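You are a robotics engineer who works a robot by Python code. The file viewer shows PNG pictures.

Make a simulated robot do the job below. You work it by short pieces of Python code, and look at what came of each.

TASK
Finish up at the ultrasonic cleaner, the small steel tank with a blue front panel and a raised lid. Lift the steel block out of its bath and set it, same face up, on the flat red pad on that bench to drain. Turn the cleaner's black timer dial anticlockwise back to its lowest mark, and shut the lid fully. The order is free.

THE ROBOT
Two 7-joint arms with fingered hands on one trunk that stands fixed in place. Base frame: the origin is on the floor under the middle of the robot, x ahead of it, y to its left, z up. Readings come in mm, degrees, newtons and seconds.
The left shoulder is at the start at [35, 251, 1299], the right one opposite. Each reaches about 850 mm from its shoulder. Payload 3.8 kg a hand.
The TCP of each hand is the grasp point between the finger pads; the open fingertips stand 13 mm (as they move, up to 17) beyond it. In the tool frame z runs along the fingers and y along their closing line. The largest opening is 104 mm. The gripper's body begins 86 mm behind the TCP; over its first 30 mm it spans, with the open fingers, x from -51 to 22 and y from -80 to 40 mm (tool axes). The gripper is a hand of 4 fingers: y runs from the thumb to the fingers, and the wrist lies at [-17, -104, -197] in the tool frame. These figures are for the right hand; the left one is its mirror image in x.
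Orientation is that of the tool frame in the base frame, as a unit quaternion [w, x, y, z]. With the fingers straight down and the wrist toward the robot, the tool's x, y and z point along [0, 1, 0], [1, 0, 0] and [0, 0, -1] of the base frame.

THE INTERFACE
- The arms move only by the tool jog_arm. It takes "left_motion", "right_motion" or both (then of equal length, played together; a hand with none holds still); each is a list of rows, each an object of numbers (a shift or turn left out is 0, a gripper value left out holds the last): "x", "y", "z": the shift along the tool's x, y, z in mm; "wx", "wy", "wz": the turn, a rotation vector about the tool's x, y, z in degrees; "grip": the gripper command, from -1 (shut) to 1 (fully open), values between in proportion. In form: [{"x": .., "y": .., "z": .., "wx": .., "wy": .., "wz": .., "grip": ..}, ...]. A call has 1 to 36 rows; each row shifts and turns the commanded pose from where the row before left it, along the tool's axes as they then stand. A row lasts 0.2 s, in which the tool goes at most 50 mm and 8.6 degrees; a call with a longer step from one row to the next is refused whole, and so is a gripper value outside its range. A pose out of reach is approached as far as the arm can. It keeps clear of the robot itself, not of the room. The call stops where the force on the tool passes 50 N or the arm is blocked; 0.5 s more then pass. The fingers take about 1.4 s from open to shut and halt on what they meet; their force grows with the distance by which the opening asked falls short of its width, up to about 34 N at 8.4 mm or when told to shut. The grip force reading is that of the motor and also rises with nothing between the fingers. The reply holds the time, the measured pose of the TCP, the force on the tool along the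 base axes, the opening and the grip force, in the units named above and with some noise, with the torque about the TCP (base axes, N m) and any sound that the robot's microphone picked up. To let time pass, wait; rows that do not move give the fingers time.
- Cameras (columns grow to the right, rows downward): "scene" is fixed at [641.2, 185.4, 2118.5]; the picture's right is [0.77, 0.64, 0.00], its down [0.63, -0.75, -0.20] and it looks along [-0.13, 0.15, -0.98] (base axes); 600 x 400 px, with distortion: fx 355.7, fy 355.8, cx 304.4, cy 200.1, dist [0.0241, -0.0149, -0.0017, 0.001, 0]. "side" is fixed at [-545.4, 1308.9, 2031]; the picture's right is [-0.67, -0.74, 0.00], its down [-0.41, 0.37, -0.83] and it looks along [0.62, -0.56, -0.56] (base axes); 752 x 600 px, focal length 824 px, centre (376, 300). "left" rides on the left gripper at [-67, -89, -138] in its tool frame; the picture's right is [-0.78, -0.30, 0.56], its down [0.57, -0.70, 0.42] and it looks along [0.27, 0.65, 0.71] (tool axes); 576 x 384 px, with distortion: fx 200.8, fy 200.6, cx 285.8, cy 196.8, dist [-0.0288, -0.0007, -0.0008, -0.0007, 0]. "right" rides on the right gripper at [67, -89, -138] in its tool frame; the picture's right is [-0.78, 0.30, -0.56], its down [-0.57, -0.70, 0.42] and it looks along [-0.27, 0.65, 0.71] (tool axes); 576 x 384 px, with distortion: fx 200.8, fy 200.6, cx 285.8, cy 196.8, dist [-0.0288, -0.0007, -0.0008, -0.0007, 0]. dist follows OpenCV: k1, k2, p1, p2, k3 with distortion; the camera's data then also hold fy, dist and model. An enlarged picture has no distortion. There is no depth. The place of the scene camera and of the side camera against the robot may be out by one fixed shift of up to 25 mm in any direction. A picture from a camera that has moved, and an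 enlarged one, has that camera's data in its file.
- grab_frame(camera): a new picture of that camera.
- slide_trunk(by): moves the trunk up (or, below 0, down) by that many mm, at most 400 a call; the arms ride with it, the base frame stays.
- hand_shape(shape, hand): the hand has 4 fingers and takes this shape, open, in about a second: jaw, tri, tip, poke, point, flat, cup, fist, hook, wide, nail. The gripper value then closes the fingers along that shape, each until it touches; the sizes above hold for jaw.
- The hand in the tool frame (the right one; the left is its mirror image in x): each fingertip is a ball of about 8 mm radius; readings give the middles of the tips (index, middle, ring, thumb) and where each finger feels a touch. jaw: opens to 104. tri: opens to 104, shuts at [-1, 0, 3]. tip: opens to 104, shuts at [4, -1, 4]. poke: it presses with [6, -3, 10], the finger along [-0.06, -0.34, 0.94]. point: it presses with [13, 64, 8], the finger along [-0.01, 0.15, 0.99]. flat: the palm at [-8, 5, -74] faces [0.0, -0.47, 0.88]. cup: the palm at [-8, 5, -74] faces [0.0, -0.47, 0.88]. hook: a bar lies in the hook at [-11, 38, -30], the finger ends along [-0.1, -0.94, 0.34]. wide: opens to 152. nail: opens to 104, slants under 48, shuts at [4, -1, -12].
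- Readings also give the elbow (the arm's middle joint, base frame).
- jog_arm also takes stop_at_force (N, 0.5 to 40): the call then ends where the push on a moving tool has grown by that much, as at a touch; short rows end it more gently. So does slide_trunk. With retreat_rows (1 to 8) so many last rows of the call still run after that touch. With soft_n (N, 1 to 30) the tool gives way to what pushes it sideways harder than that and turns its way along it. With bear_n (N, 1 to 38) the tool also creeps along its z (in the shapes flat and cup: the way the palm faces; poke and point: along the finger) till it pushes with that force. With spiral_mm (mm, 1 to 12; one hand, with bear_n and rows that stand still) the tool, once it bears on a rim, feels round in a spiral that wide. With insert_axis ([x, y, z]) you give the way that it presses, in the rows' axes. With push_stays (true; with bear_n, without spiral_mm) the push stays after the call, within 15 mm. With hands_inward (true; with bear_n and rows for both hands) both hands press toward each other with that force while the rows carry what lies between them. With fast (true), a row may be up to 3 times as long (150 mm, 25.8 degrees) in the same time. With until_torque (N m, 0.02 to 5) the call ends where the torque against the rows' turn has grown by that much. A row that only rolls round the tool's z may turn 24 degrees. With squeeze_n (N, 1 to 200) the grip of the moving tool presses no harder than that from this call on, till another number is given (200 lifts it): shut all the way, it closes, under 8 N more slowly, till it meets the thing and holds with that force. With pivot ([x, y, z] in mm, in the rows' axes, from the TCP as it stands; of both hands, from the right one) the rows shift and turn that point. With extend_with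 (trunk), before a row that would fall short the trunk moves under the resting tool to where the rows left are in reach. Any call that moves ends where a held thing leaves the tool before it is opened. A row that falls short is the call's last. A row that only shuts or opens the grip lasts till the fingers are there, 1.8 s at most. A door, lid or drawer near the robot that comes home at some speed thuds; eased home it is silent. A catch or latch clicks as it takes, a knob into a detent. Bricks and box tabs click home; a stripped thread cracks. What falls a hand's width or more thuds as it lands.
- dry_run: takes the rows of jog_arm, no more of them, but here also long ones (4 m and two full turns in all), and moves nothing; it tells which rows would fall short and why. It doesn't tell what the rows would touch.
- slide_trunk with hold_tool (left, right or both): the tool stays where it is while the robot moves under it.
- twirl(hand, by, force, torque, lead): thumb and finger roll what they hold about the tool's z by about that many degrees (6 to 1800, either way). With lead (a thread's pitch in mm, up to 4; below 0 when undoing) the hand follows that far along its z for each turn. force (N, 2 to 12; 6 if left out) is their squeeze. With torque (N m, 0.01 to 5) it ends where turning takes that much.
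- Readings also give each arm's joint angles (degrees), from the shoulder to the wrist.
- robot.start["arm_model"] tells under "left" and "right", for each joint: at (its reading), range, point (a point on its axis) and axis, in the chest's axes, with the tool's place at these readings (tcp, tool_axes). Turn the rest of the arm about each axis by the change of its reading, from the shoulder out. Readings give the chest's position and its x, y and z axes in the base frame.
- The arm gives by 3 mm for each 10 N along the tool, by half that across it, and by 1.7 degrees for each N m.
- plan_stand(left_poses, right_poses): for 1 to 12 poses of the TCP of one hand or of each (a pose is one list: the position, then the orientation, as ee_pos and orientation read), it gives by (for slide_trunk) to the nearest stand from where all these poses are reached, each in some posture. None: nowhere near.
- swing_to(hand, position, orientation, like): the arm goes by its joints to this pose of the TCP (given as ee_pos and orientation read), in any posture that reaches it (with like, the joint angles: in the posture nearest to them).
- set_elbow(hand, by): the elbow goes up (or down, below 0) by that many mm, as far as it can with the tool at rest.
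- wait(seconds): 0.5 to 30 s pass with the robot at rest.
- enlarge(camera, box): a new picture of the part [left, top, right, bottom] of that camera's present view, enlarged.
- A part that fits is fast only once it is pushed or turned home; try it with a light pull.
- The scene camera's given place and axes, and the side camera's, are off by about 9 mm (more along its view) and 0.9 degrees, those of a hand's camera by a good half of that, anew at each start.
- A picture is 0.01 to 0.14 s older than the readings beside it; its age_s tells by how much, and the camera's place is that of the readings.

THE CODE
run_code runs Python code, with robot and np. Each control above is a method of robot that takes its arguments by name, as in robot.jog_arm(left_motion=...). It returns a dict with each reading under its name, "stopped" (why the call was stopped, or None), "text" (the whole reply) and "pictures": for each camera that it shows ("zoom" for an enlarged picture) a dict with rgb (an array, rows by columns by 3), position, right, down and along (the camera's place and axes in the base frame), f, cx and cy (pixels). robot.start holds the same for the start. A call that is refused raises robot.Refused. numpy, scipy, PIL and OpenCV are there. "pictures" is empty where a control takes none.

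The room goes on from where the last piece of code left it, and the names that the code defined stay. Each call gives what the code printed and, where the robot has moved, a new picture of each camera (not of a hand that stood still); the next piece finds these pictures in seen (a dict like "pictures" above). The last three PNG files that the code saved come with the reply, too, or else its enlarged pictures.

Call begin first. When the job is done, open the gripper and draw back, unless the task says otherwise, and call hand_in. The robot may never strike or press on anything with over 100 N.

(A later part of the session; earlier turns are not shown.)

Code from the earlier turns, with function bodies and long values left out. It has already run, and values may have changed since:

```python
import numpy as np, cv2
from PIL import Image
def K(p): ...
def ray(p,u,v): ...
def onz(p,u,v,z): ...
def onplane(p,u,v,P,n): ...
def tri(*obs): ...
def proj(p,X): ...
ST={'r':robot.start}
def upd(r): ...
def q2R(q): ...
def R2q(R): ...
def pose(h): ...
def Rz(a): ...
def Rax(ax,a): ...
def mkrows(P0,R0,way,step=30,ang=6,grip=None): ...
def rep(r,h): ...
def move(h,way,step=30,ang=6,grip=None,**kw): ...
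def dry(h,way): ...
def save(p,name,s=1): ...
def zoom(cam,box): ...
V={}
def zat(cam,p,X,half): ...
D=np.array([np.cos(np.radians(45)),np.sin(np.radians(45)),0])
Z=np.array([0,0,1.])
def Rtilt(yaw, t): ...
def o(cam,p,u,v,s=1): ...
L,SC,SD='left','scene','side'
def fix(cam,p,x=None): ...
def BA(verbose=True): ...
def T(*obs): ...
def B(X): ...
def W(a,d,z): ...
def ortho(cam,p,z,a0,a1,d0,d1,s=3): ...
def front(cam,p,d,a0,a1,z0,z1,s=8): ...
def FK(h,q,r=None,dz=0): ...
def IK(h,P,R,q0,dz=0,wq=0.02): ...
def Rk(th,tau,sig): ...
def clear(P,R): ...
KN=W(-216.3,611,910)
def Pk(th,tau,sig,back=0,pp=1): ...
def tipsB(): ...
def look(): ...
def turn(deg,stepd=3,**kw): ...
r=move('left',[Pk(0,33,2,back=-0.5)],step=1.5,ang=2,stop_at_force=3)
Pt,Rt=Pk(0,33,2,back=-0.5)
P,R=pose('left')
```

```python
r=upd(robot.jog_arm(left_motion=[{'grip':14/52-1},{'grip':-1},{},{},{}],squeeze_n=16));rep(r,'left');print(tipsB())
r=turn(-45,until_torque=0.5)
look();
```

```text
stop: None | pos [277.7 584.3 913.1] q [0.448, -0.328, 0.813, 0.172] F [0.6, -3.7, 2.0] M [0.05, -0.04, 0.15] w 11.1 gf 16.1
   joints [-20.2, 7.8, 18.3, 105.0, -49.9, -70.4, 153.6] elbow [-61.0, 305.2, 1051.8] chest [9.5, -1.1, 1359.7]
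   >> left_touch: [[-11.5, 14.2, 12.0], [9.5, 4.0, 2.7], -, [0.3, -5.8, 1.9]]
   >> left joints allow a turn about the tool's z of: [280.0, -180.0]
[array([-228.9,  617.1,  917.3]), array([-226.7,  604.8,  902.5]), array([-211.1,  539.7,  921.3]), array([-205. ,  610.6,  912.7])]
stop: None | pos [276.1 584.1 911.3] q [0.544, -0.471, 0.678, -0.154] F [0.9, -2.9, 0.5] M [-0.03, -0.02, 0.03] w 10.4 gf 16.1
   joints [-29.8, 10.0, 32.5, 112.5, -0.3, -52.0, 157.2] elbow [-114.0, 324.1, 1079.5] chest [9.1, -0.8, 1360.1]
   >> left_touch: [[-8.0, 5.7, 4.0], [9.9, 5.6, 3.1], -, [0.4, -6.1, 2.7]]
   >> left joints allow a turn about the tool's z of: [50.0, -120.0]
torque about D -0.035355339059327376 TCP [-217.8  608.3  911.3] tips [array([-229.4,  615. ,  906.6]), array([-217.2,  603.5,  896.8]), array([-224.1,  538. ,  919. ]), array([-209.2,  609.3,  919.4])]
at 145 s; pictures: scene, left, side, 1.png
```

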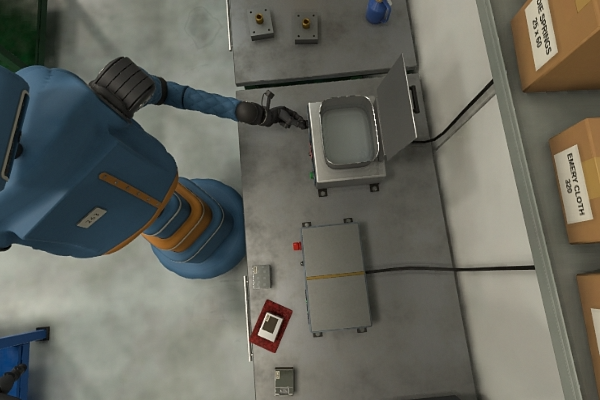

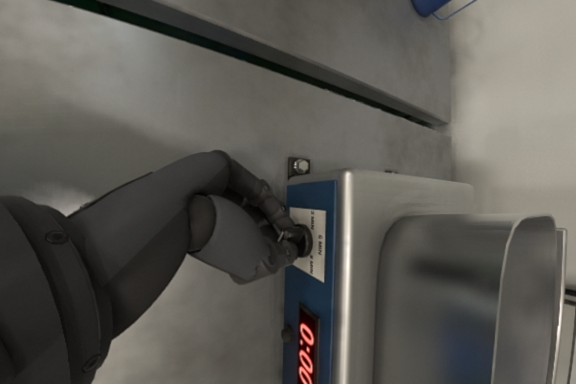

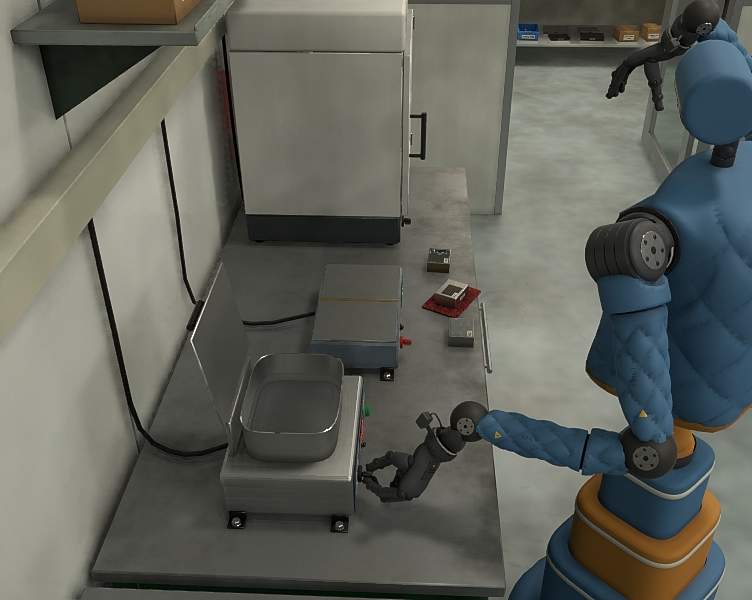

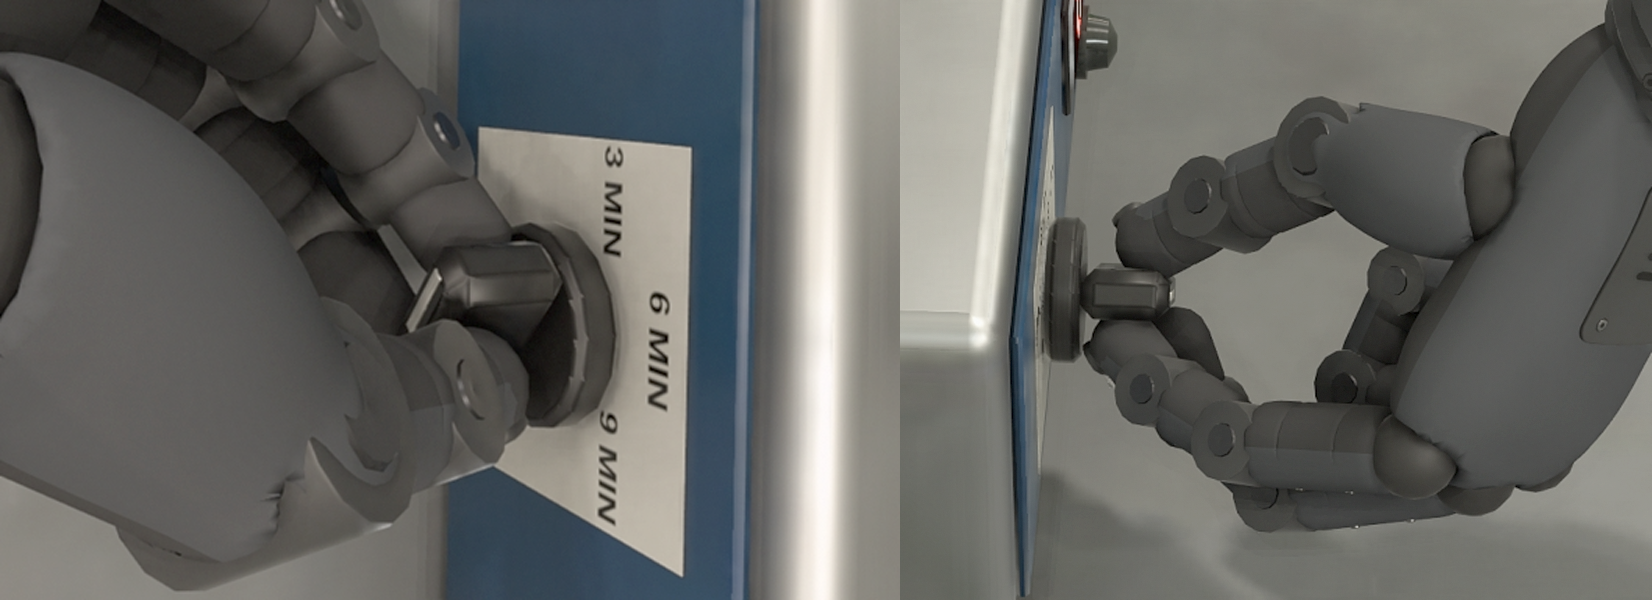

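```python
r=turn(-16,stepd=1.5,until_torque=0.25)
look();
```

```text
stop: None | pos [276.1 585.5 910.9] q [0.559, -0.506, 0.602, -0.263] F [1.8, -1.7, 0.8] M [0.02, 0.05, -0.03] w 9.9 gf 15.8
   joints [-33.3, 11.9, 35.9, 109.8, 20.1, -43.0, 155.7] elbow [-128.4, 334.7, 1089.4] chest [9.3, -0.6, 1360.0]
   >> left_touch: [[-8.6, 5.6, 3.2], [11.0, 4.9, 3.1], -, [0.6, -6.1, 2.5]]
   >> left joints allow a turn about the tool's z of: [40.0, -140.0]
   >> heard: click
torque about D 0.049497474683058325 TCP [-218.8  609.2  910.9] tips [array([-228. ,  616.1,  904.5]), array([-214.2,  604.5,  897.1]), array([-226.6,  539. ,  916.6]), array([-212.7,  610.4,  921.1])]
at 148 s; pictures: scene, left, side, 1.png
```

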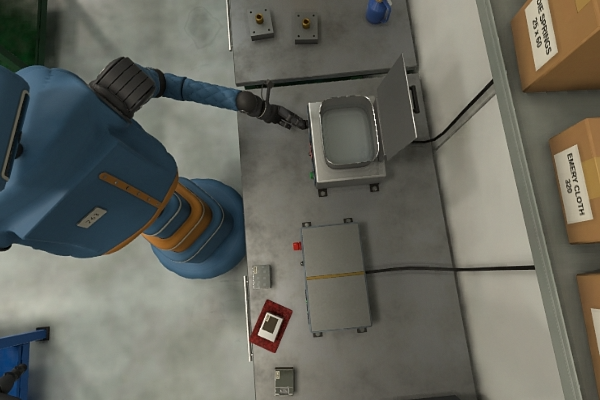

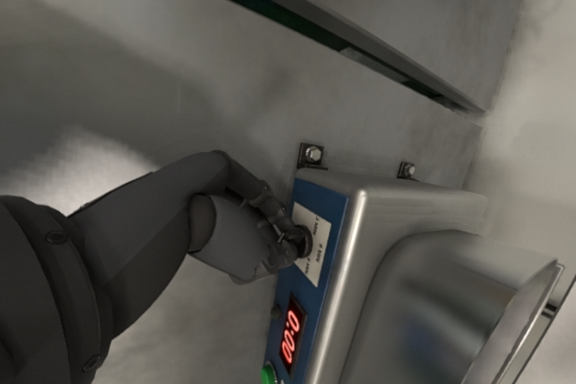

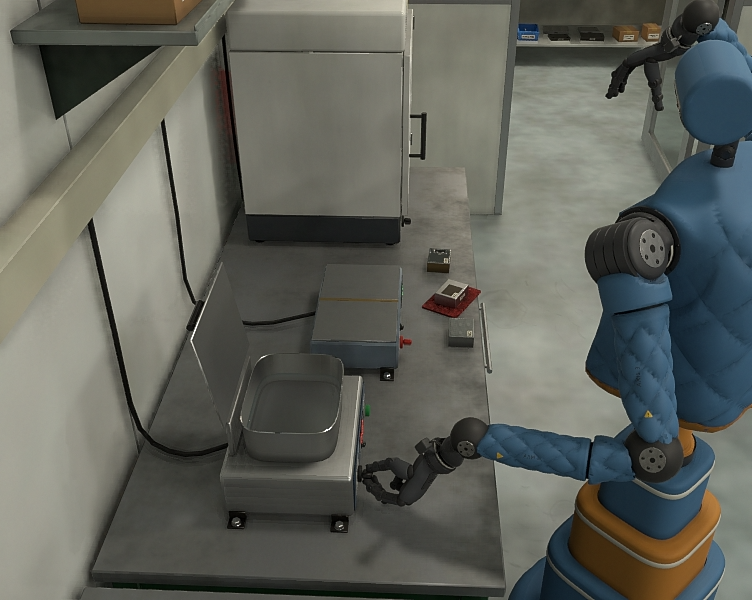

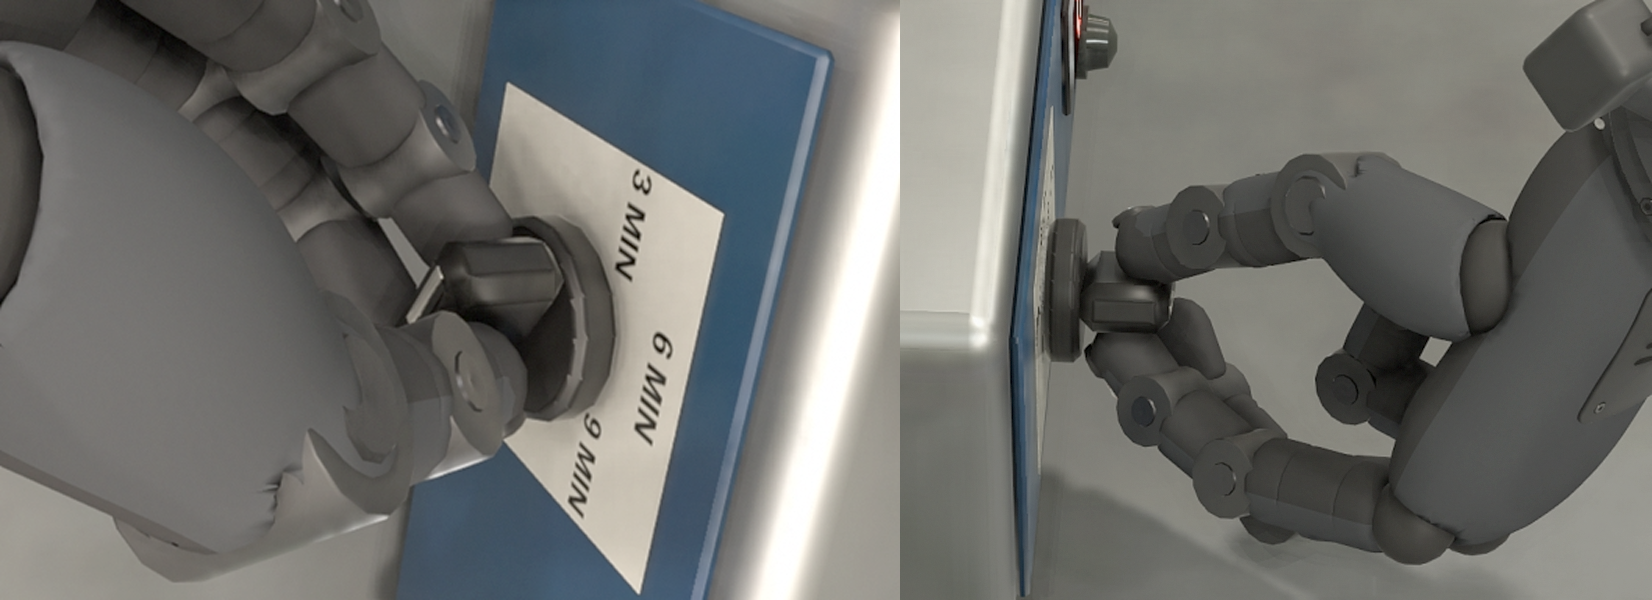

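```python
r=upd(robot.jog_arm(left_motion=[{'grip':23/52-1},{},{}]));rep(r,'left')
P,R=pose('left')
r=move('left',[(P-D*30,R)],step=4,stop_at_force=5)
r=move('left',[(P-D*60+Z*30,R),(W(-230,535,965),Rk(-15,30,5))],step=12,ang=5)
p=robot.grab_frame(camera='left')['pictures']['left']
z1=zat('left',p,KN,40)
Image.fromarray(np.hstack([front(L,z1,633.4,-255,-175,870,950),front(L,z1,604.5,-255,-175,870,950)])).save('1.png')
V['s_lid']=zoom('scene',[360,40,450,180]);V['d_lid']=zoom('side',[160,250,280,470])
save(V['s_lid'],'2.png',2);save(V['d_lid'],'3.png',1.5)
```

```text
stop: None | pos [275.2 586.2 910.9] q [0.558, -0.506, 0.603, -0.263] F [0.9, 0.0, 0.6] M [-0.02, 0.01, 0.01] w 23.1 gf 0.0
   joints [-33.2, 12.0, 35.9, 109.7, 20.1, -43.1, 155.7] elbow [-127.4, 333.8, 1091.6] chest [10.0, 0.8, 1359.9]
   >> left joints allow a turn about the tool's z of: [40.0, -140.0]
stop: None | pos [256.2 565.1 911.2] q [0.558, -0.506, 0.603, -0.263] F [-0.2, -0.4, 0.3] M [-0.04, 0.03, 0.03] w 23.1 gf 0.0
   joints [-36.5, 7.8, 36.0, 113.5, 19.0, -42.0, 155.1] elbow [-147.8, 311.5, 1094.8] chest [9.8, 0.6, 1359.9]
   >> left joints allow a turn about the tool's z of: [40.0, -140.0]
stop: None | pos [215.1 540.1 964.8] q [0.518, -0.368, 0.771, 0.052] F [-0.5, 0.7, -1.1] M [-0.04, -0.02, 0.01] w 23.1 gf 0.1
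   joints [-37.5, -0.7, 24.5, 128.3, -35.9, -61.9, 154.5] elbow [-152.9, 258.0, 1092.6] chest [9.9, 0.4, 1360.1]
   >> left joints allow a turn about the tool's z of: [170.0, -90.0]
at 155 s; pictures: scene, left, side, 1.png, 2.png, 3.png
```

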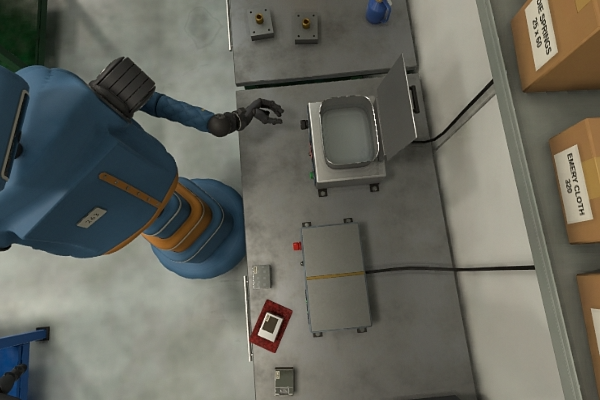

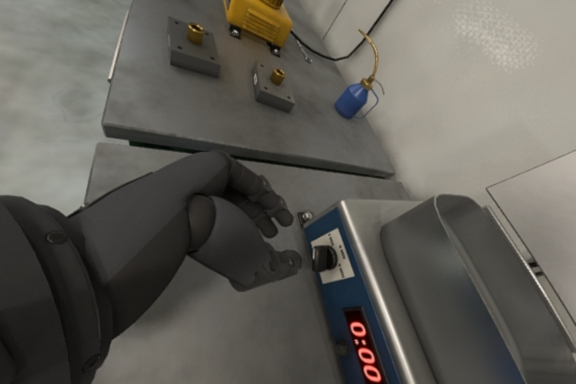

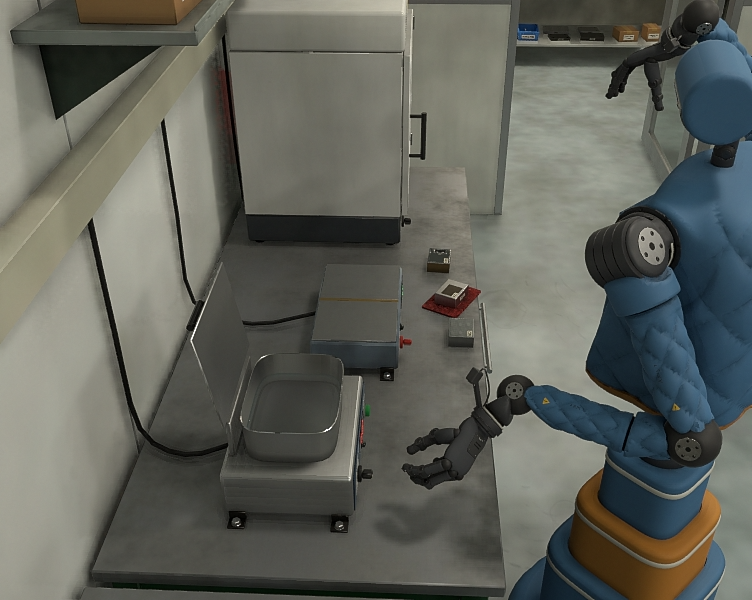

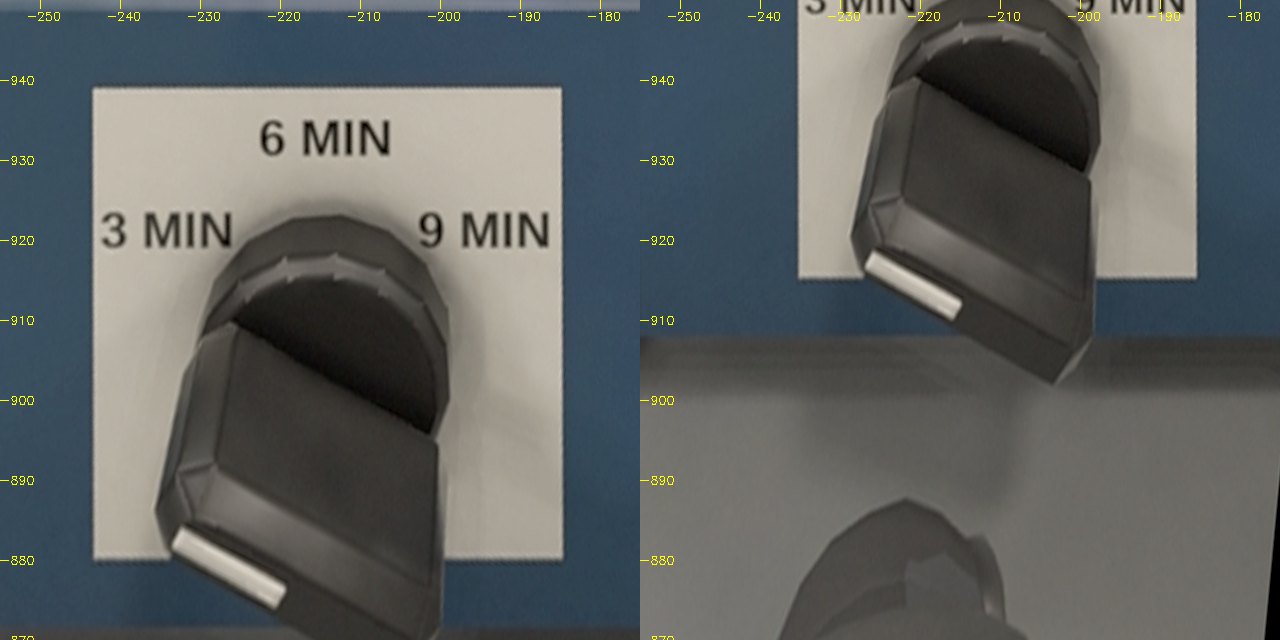

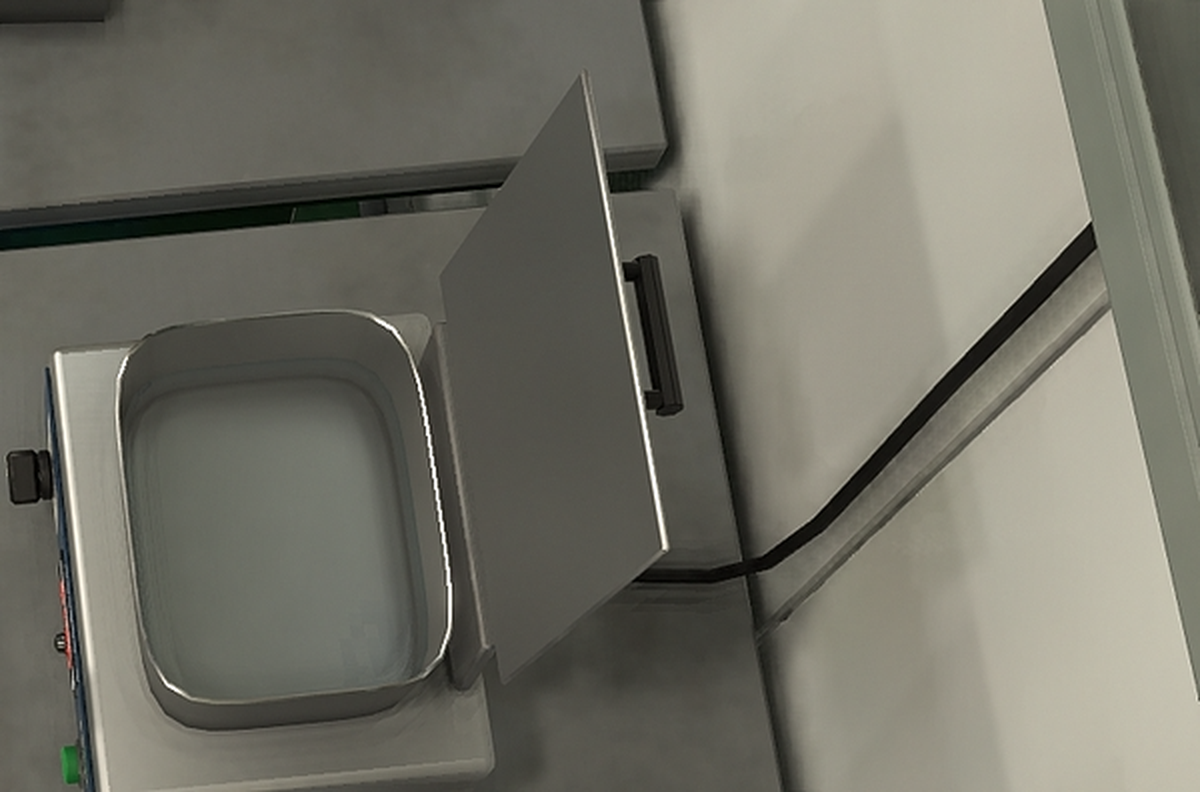

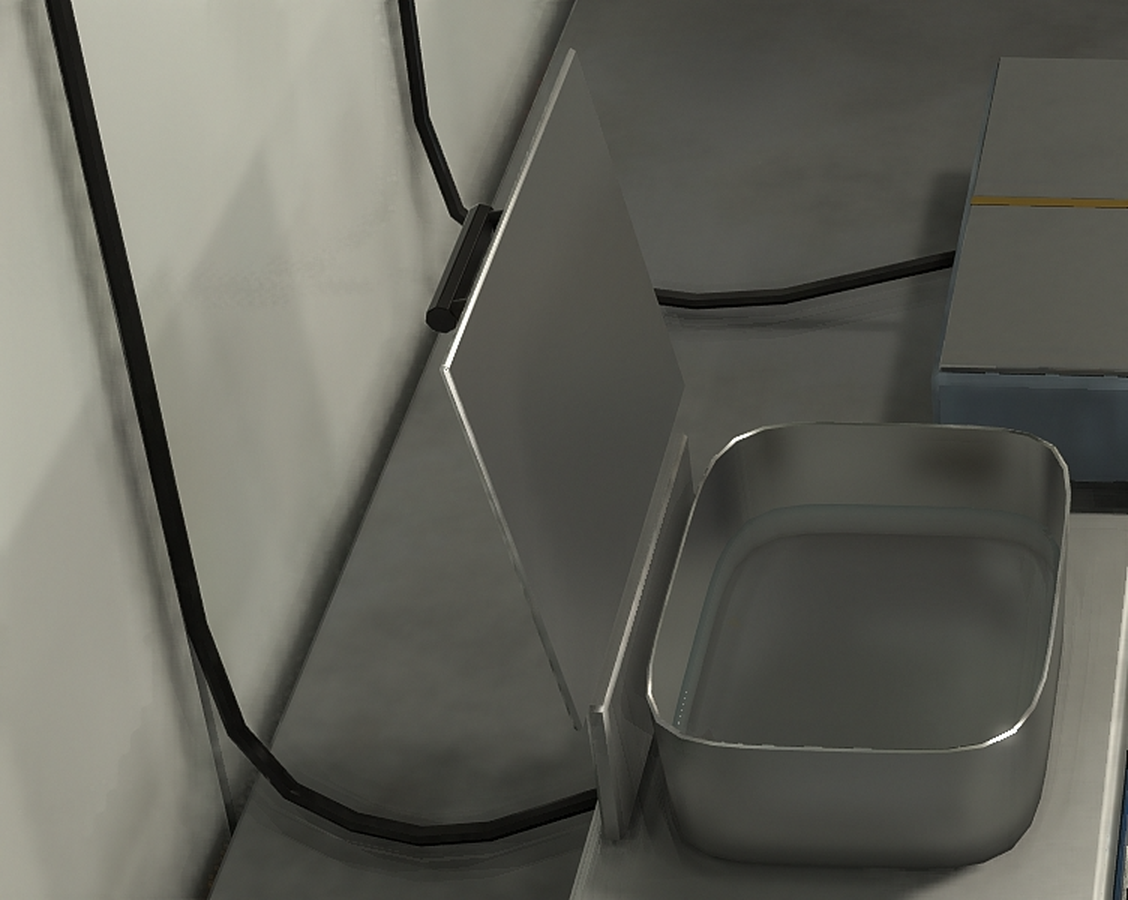

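```python
sl,dl_=V['s_lid'],V['d_lid']
for n,ob in dict(top_near=[o(SC,sl,585,71,2),o(SD,dl_,445,370,1.5)],top_far=[o(SC,sl,666,550,2),o(SD,dl_,572,49,1.5)],
   bot_near=[o(SC,sl,440,276,2),o(SD,dl_,579,729,1.5)],bot_far=[o(SC,sl,503,684,2),o(SD,dl_,685,386,1.5)],
   h_near=[o(SC,sl,646,259,2),o(SD,dl_,440,318,1.5)],h_far=[o(SC,sl,669,409,2),o(SD,dl_,481,215,1.5)],
   sup_near=[o(SC,sl,441,325,2),o(SD,dl_,598,711,1.5)],sup_far=[o(SC,sl,490,648,2),o(SD,dl_,684,437,1.5)]).items():
    X,e=T(*ob);print(n,B(X),e)
print('bench back edge',B(onz(fix(SC,sl),740/2,560/2,851)),B(onz(fix(SD,dl_),300/1.5,690/1.5,851)))
sc=robot.grab_frame(camera='scene')['pictures']['scene'];sd=robot.grab_frame(camera='side')['pictures']['side']
# cable duct and shelf
for d_ in (1000,1030,1060):
    print(d_,'duct lower front edge',B(onplane(fix(SD,sd),90,220,D*d_,D)),'scene',B(onplane(fix(SC,sc),493,80,D*d_,D)))
```

```text
top_near [-254.3  898.  1237.5] [0.3 0.3]
top_far [  -6.4  898.3 1236.4] [0.4 0.4]
bot_near [-253.7  863.6 1048.5] [0.3 0.3]
bot_far [  -6.4  863.6 1046.6] [0.6 0.6]
h_near [-170.8  924.7 1202.3] [0.4 0.4]
h_far [ -91.3  924.7 1201. ] [0.7 0.7]
sup_near [-229.   862.3 1036.6] [0.4 0.4]
sup_far [ -31.5  861.5 1034.9] [1.5 1.5]
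bench back edge [-133.8 1085.   851. ] [ -18.8 1078.6  851. ]
1000 duct lower front edge [-301.2 1000.  1479.1] scene [ -39.5 1000.  1441.7]
1030 duct lower front edge [-234.6 1030.  1442.8] scene [ -64.7 1030.  1393.3]
1060 duct lower front edge [-168.  1060.  1406.5] scene [ -89.9 1060.  1344.9]
at 155 s; pictures: none, as the robot has not moved
```

```python
HD,HZ=863.,1038.
def un(beta):
    b=np.radians(beta);return -np.cos(b)*D+np.sin(b)*Z, np.sin(b)*D+np.cos(b)*Z
def Pl(beta,ins=16,a=-242,t=None,off=-1):
    t=70-0.6*beta if t is None else t
    u,n=un(beta);R=Rtilt(45,t)
    M=W(a,HD,HZ)+(202-ins)*u+off*n
    return M-R@np.array([-4,-1,3]),R
q=np.array(ST['r']['left_joint angles'])
for dz in (0,):
  for b in (100.3,90,75,60,45,30,15,0):
    P,R=Pl(b);q,e=IK('left',P,R,q,dz=dz);print(b,B(P),np.round(q),round(e,1),B(FK('left',q,dz=dz)[2][3]))
Pa,Ra=Pl(100.3,ins=-35)
way=[(W(-240,580,1050),Rk(30,35,0)),(W(-240,680,1180),Rtilt(45,25)),(W(-242,790,1285),Rtilt(45,15)),(Pa,Ra),Pl(100.3)]+[Pl(b) for b in (90,75,60,45,30,15,0)]
dry('left',way)
```

```text
100.3 [-246.   895.7 1224.3] [-42. 101.  36.  56.  82. -45.  26.] 0.1 [-327.4  467.2 1403.2]
90 [-246.   862.1 1227.2] [-36.  86.  47.  76.  56. -52.  36.] 0.0 [-375.7  433.6 1346.9]
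75 [-246.   813.5 1220.5] [-37.  69.  54.  98.  37. -56.  42.] 0.0 [-406.8  384.6 1279.5]
60 [-246.   768.3 1201.6] [-37.  55.  54. 112.  21. -53.  47.] 0.0 [-416.4  329.7 1221.3]
45 [-246.   729.5 1171.7] [-35.  40.  50. 120.   5. -44.  48.] 0.0 [-400.8  267.3 1160.3]
30 [-246.   699.7 1132.8] [-30.  22.  47. 121. -11. -28.  46.] 0.0 [-349.9  203.2 1100.9]
15 [-246.   680.9 1087.5] [-21.   6.  49. 113. -20.  -5.  40.] 0.0 [-268.5  161.2 1058.9]
0 [-246.   674.5 1039. ] [-15.  -1.  53.  98.  -8.  20.  21.] 0.0 [-221.1  160.3 1045.5]
23 every row is in reach
left fingertips at the last pose, as now bent (base frame): [[317.0, 653.0, 1057.0], [302.0, 666.0, 1056.0], [244.0, 635.0, 1051.0], [300.0, 649.0, 1019.0]]
at 155 s; pictures: scene, side
```

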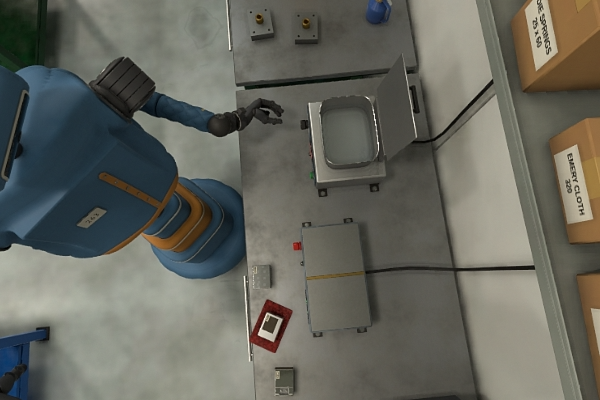

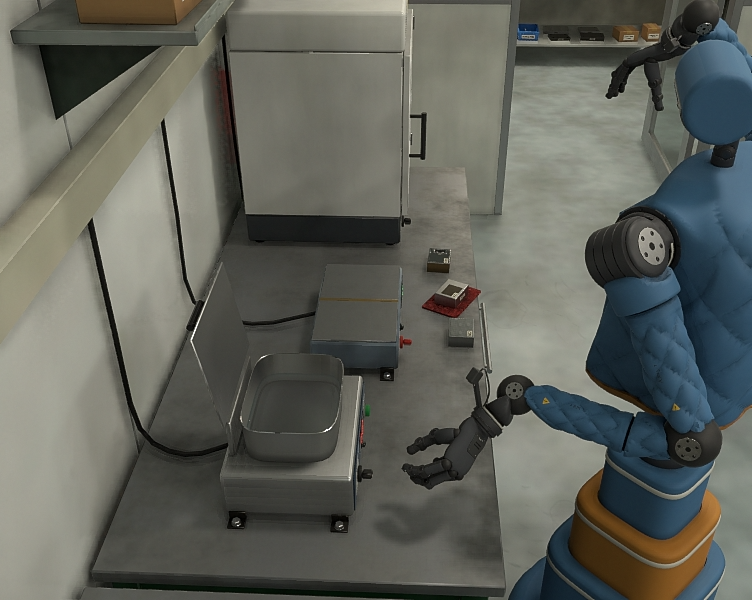

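```python
r=move('left',[(W(-240,570,1060),Rk(30,35,0)),(W(-240,680,1190),Rtilt(45,25))],step=25,ang=6)
r=upd(robot.hand_shape(shape='tip',hand='left'))
r=upd(robot.jog_arm(left_motion=[{'grip':44/52-1}],squeeze_n=8))
Pa,Ra=Pl(100.3,ins=-38,a=-235)
r=move('left',[(W(-240,790,1290),Rtilt(45,15)),(Pa,Ra)],step=20,ang=4)
print(B(Pa),tipsB())
def look2(X):
    p=robot.grab_frame(camera='left')['pictures']['left']
    z1=zat('left',p,X,60)
    z2=zat('side',robot.grab_frame(camera='side')['pictures']['side'],X,45)
    z3=zat('scene',robot.grab_frame(camera='scene')['pictures']['scene'],X,33)
    g=lambda im:np.clip(255*(np.array(im)/255.)**0.7,0,255).astype(np.uint8)
    Image.fromarray(np.hstack([np.vstack([cv2.resize(g(z1['rgb']),(600,400)),cv2.resize(g(z3['rgb']),(600,400))]),cv2.resize(g(z2['rgb']),(1002,800))])).save('1.png')
    return z1,z2,z3
zz=look2(W(-245,898,1245))
```

```text
stop: None | pos [ 310.2  650.2 1189.3] q [0.081, 0.378, 0.9, 0.2] F [-0.5, 0.1, 0.4] M [-0.04, -0.02, 0.01] w 23.1 gf 0.1
   joints [-48.5, 49.0, 64.8, 128.7, 30.4, -65.5, 46.5] elbow [-109.9, 510.9, 1225.0] chest [10.0, 1.0, 1359.8]
   >> left joints allow a turn about the tool's z of: [200.0, -90.0]
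stop: None | pos [ 470.5  808.5 1278.3] q [0.036, 0.379, 0.921, 0.082] F [-0.3, -0.8, 0.3] M [0.01, -0.01, 0.02] w 44.0 gf 0.0
   joints [-50.8, 102.5, 58.6, 51.9, 76.9, -54.4, 21.5] elbow [112.1, 559.4, 1404.8] chest [10.4, 1.2, 1360.0]
   >> left joints allow a turn about the tool's z of: [30.0, -60.0]
[-239.   905.4 1277.4] [array([-229.8,  933.7, 1279.6]), array([-250.7,  893.9, 1322.3]), array([-268.9,  887.9, 1329.5]), array([-238.8,  874.4, 1270.1])]
at 166 s; pictures: scene, left, side, 1.png
```

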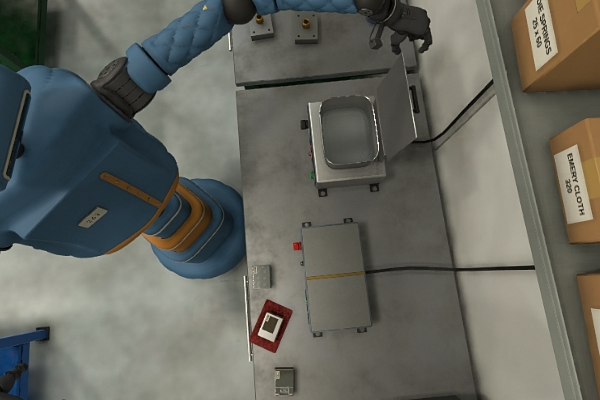

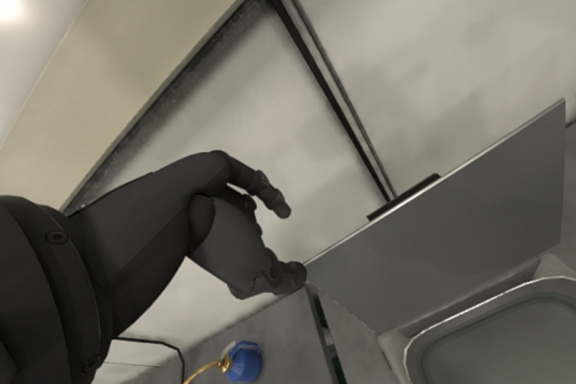

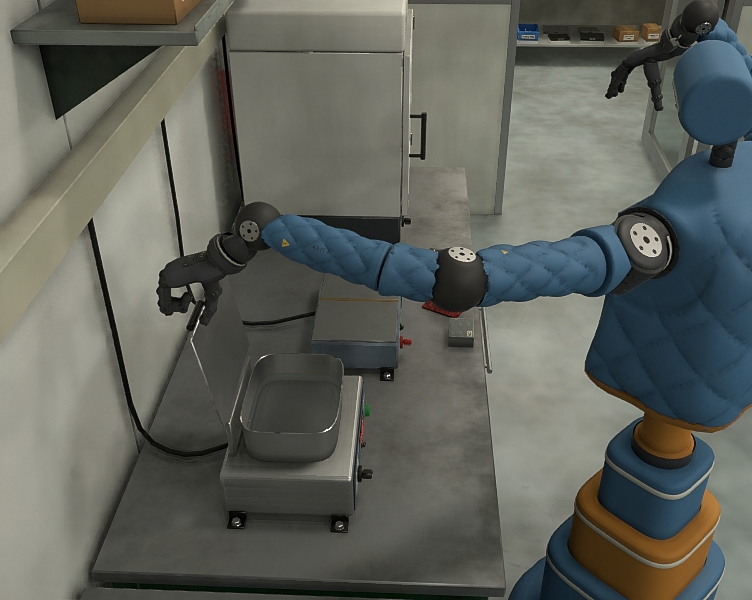

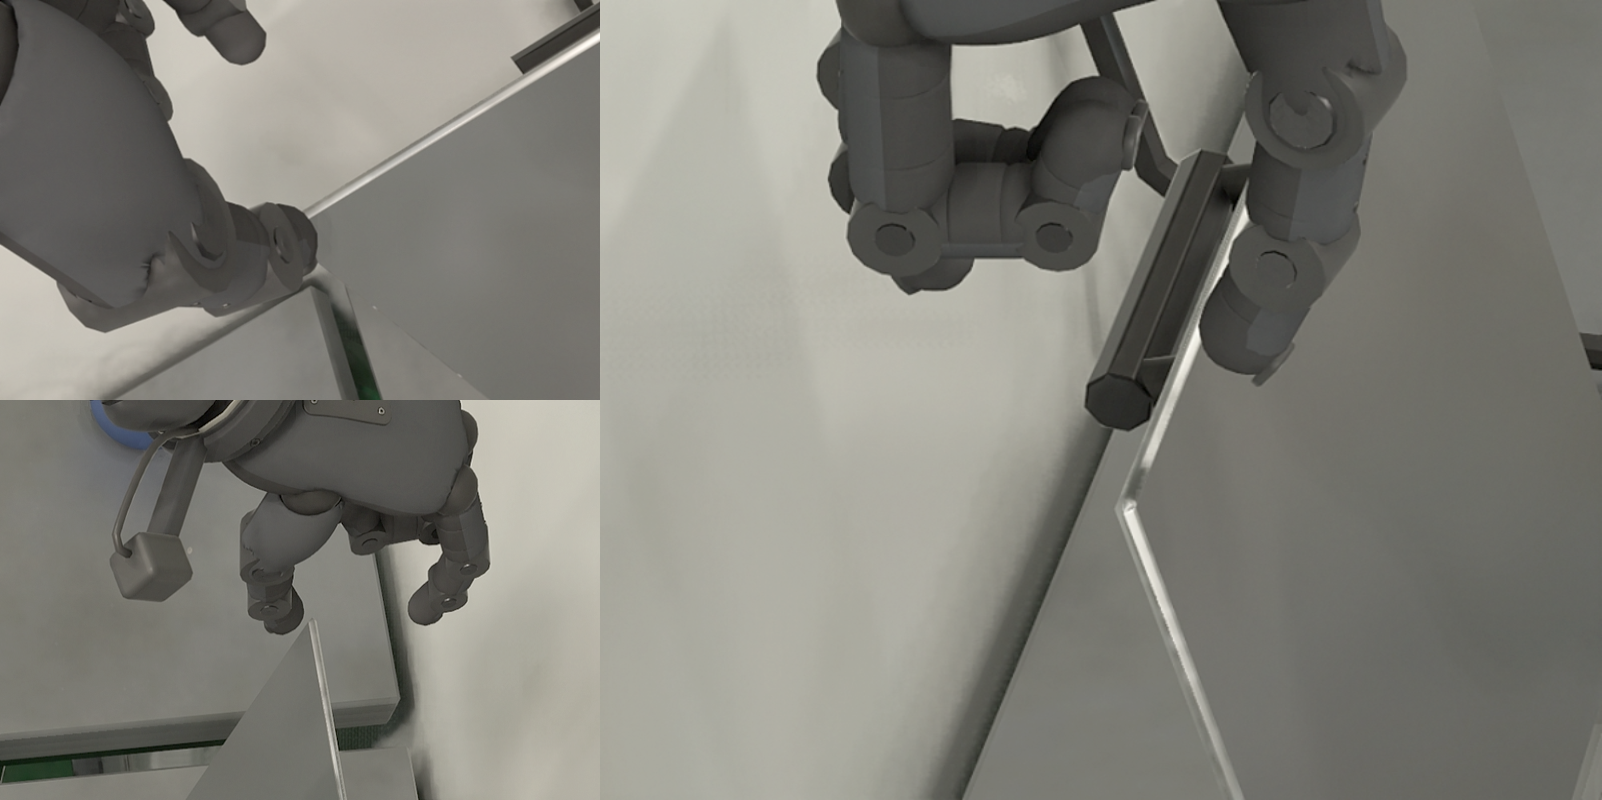

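```python
r=move('left',[Pl(100.3,ins=15,a=-235)],step=4,stop_at_force=3)
print(B(Pl(100.3,ins=15,a=-235)[0]),B(pose('left')[0]),tipsB())
if not r['stopped']:
    r=upd(robot.jog_arm(left_motion=[{'grip':w/52-1} for w in (36,28,22,17,12)]+[{},{}]));rep(r,'left')
    print(tipsB())
zz=look2(W(-245,895,1230))
```

```text
stop: None | pos [ 462.2  802.5 1227.4] q [0.034, 0.38, 0.921, 0.077] F [0.7, -0.1, 0.5] M [-0.01, 0.0, -0.01] w 44.0 gf 0.1
   joints [-48.2, 98.8, 48.7, 58.4, 76.1, -48.9, 27.4] elbow [94.7, 565.9, 1390.2] chest [11.0, 1.8, 1359.3]
   >> left joints allow a turn about the tool's z of: [40.0, -70.0]
[-239.   895.9 1225.3] [-240.6  894.3 1227.4] [array([-231.4,  923.6, 1228.4]), array([-252.4,  884.3, 1271.5]), array([-270.6,  878.3, 1278.7]), array([-240.5,  864.2, 1219.5])]
stop: None | pos [ 462.3  802.3 1227.3] q [0.034, 0.381, 0.921, 0.077] F [0.2, -0.3, -1.0] M [0.01, -0.01, 0.0] w 13.8 gf 0.0
   joints [-48.2, 98.9, 48.7, 58.4, 76.1, -48.8, 27.4] elbow [94.7, 565.9, 1390.2] chest [11.0, 1.7, 1359.3]
   >> left joints allow a turn about the tool's z of: [40.0, -70.0]
[array([-232.9,  907.5, 1225.1]), array([-251.4,  882.4, 1272.4]), array([-270.4,  878.3, 1278.7]), array([-239.9,  879.3, 1221.8])]
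at 173 s; pictures: scene, left, side, 1.png
```

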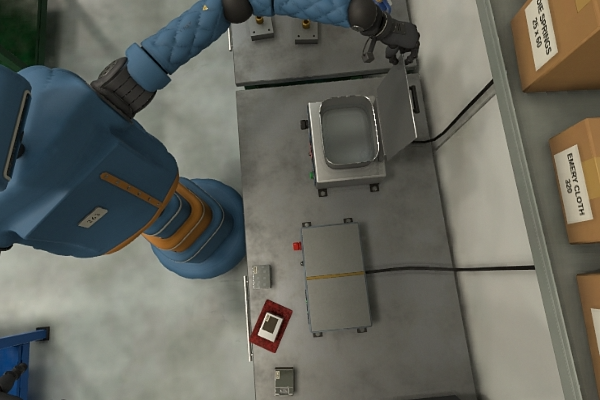

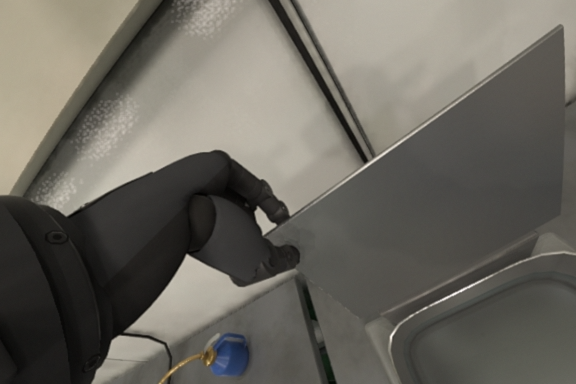

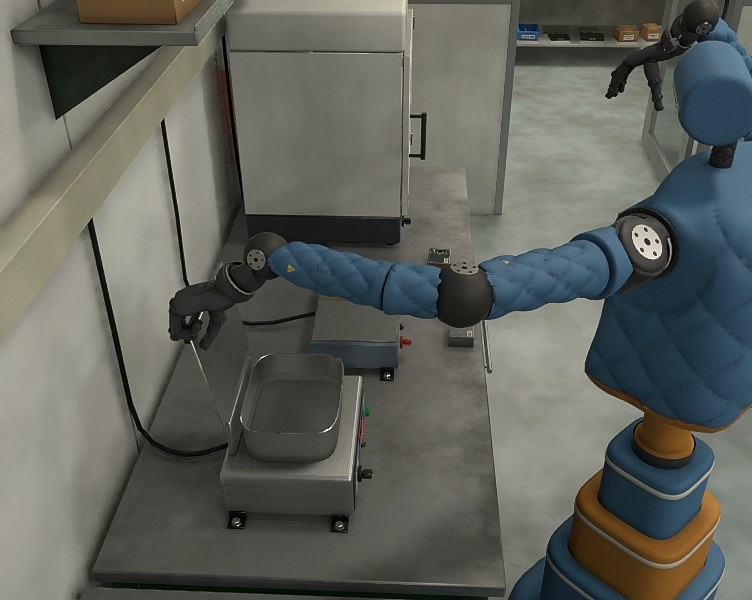

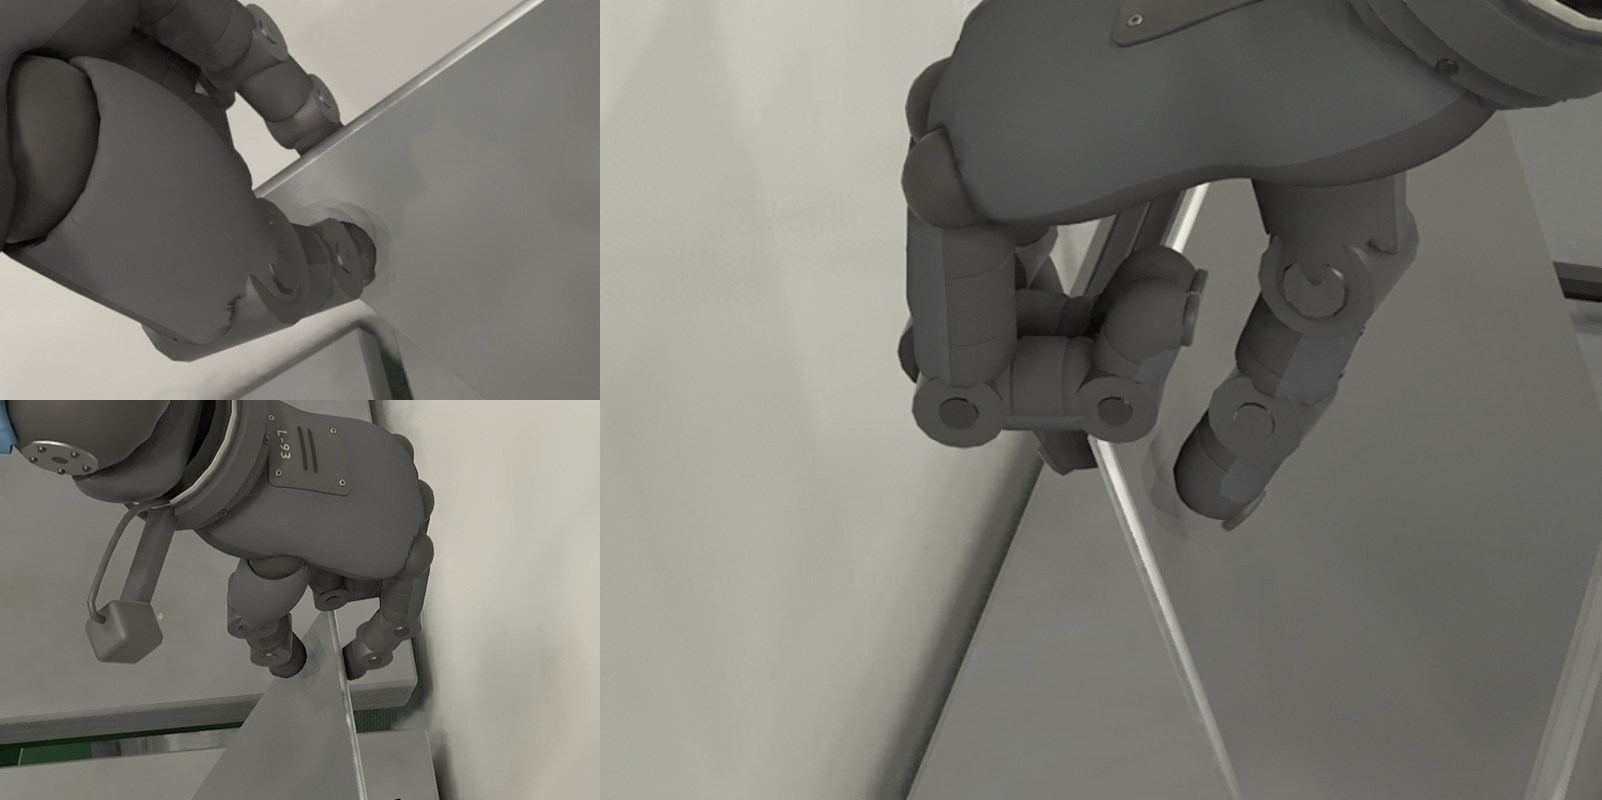

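```python
def arc(b0,b1,step=2.0,ins=17,a=-235,**kw):
    n=int(np.ceil(abs(b1-b0)/step))
    f=lambda v,s:(v[0]+(v[1]-v[0])*s) if isinstance(v,tuple) else v
    way=[Pl(b0+(b1-b0)*(i+1)/n,ins=f(ins,(i+1)/n),a=f(a,(i+1)/n)) for i in range(n)]
    r=move('left',way,step=20,ang=5,**kw)
    print('target',B(way[-1][0]),'at',B(pose('left')[0]),tipsB())
    return r
r=arc(100.3,70,stop_at_force=12)
r=upd(robot.wait(seconds=1));rep(r,'left')
zz=look2(pose('left')[0])
```

```text
stop: None | pos [ 395.9  734.2 1212.9] q [0.091, 0.372, 0.896, 0.224] F [0.5, 0.1, 0.6] M [-0.03, -0.01, -0.03] w 14.1 gf 0.0
   joints [-41.2, 66.2, 56.4, 104.1, 31.3, -54.9, 47.7] elbow [-32.5, 558.8, 1270.1] chest [10.4, 0.8, 1361.0]
   >> left_touch: [[-7.6, 5.5, 3.0], -, -, -]
   >> left joints allow a turn about the tool's z of: [190.0, -140.0]
target [-239.   798.3 1214.6] at [-239.2  799.1 1212.9] [array([-231.3,  811.8, 1215.1]), array([-249.9,  773.7, 1252.1]), array([-268.9,  767.9, 1256.9]), array([-238.8,  786.7, 1203. ])]
stop: None | pos [ 395.5  733.9 1213.2] q [0.091, 0.372, 0.896, 0.224] F [0.4, 0.7, 0.5] M [0.0, 0.03, -0.01] w 11.5 gf 0.1
   joints [-41.3, 66.2, 56.4, 104.2, 31.3, -55.0, 47.6] elbow [-32.5, 558.8, 1270.1] chest [10.2, 0.8, 1361.0]
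   >> left_touch: [[-8.8, 6.4, 2.9], -, -, -]
at 179 s; pictures: scene, left, side, 1.png
```

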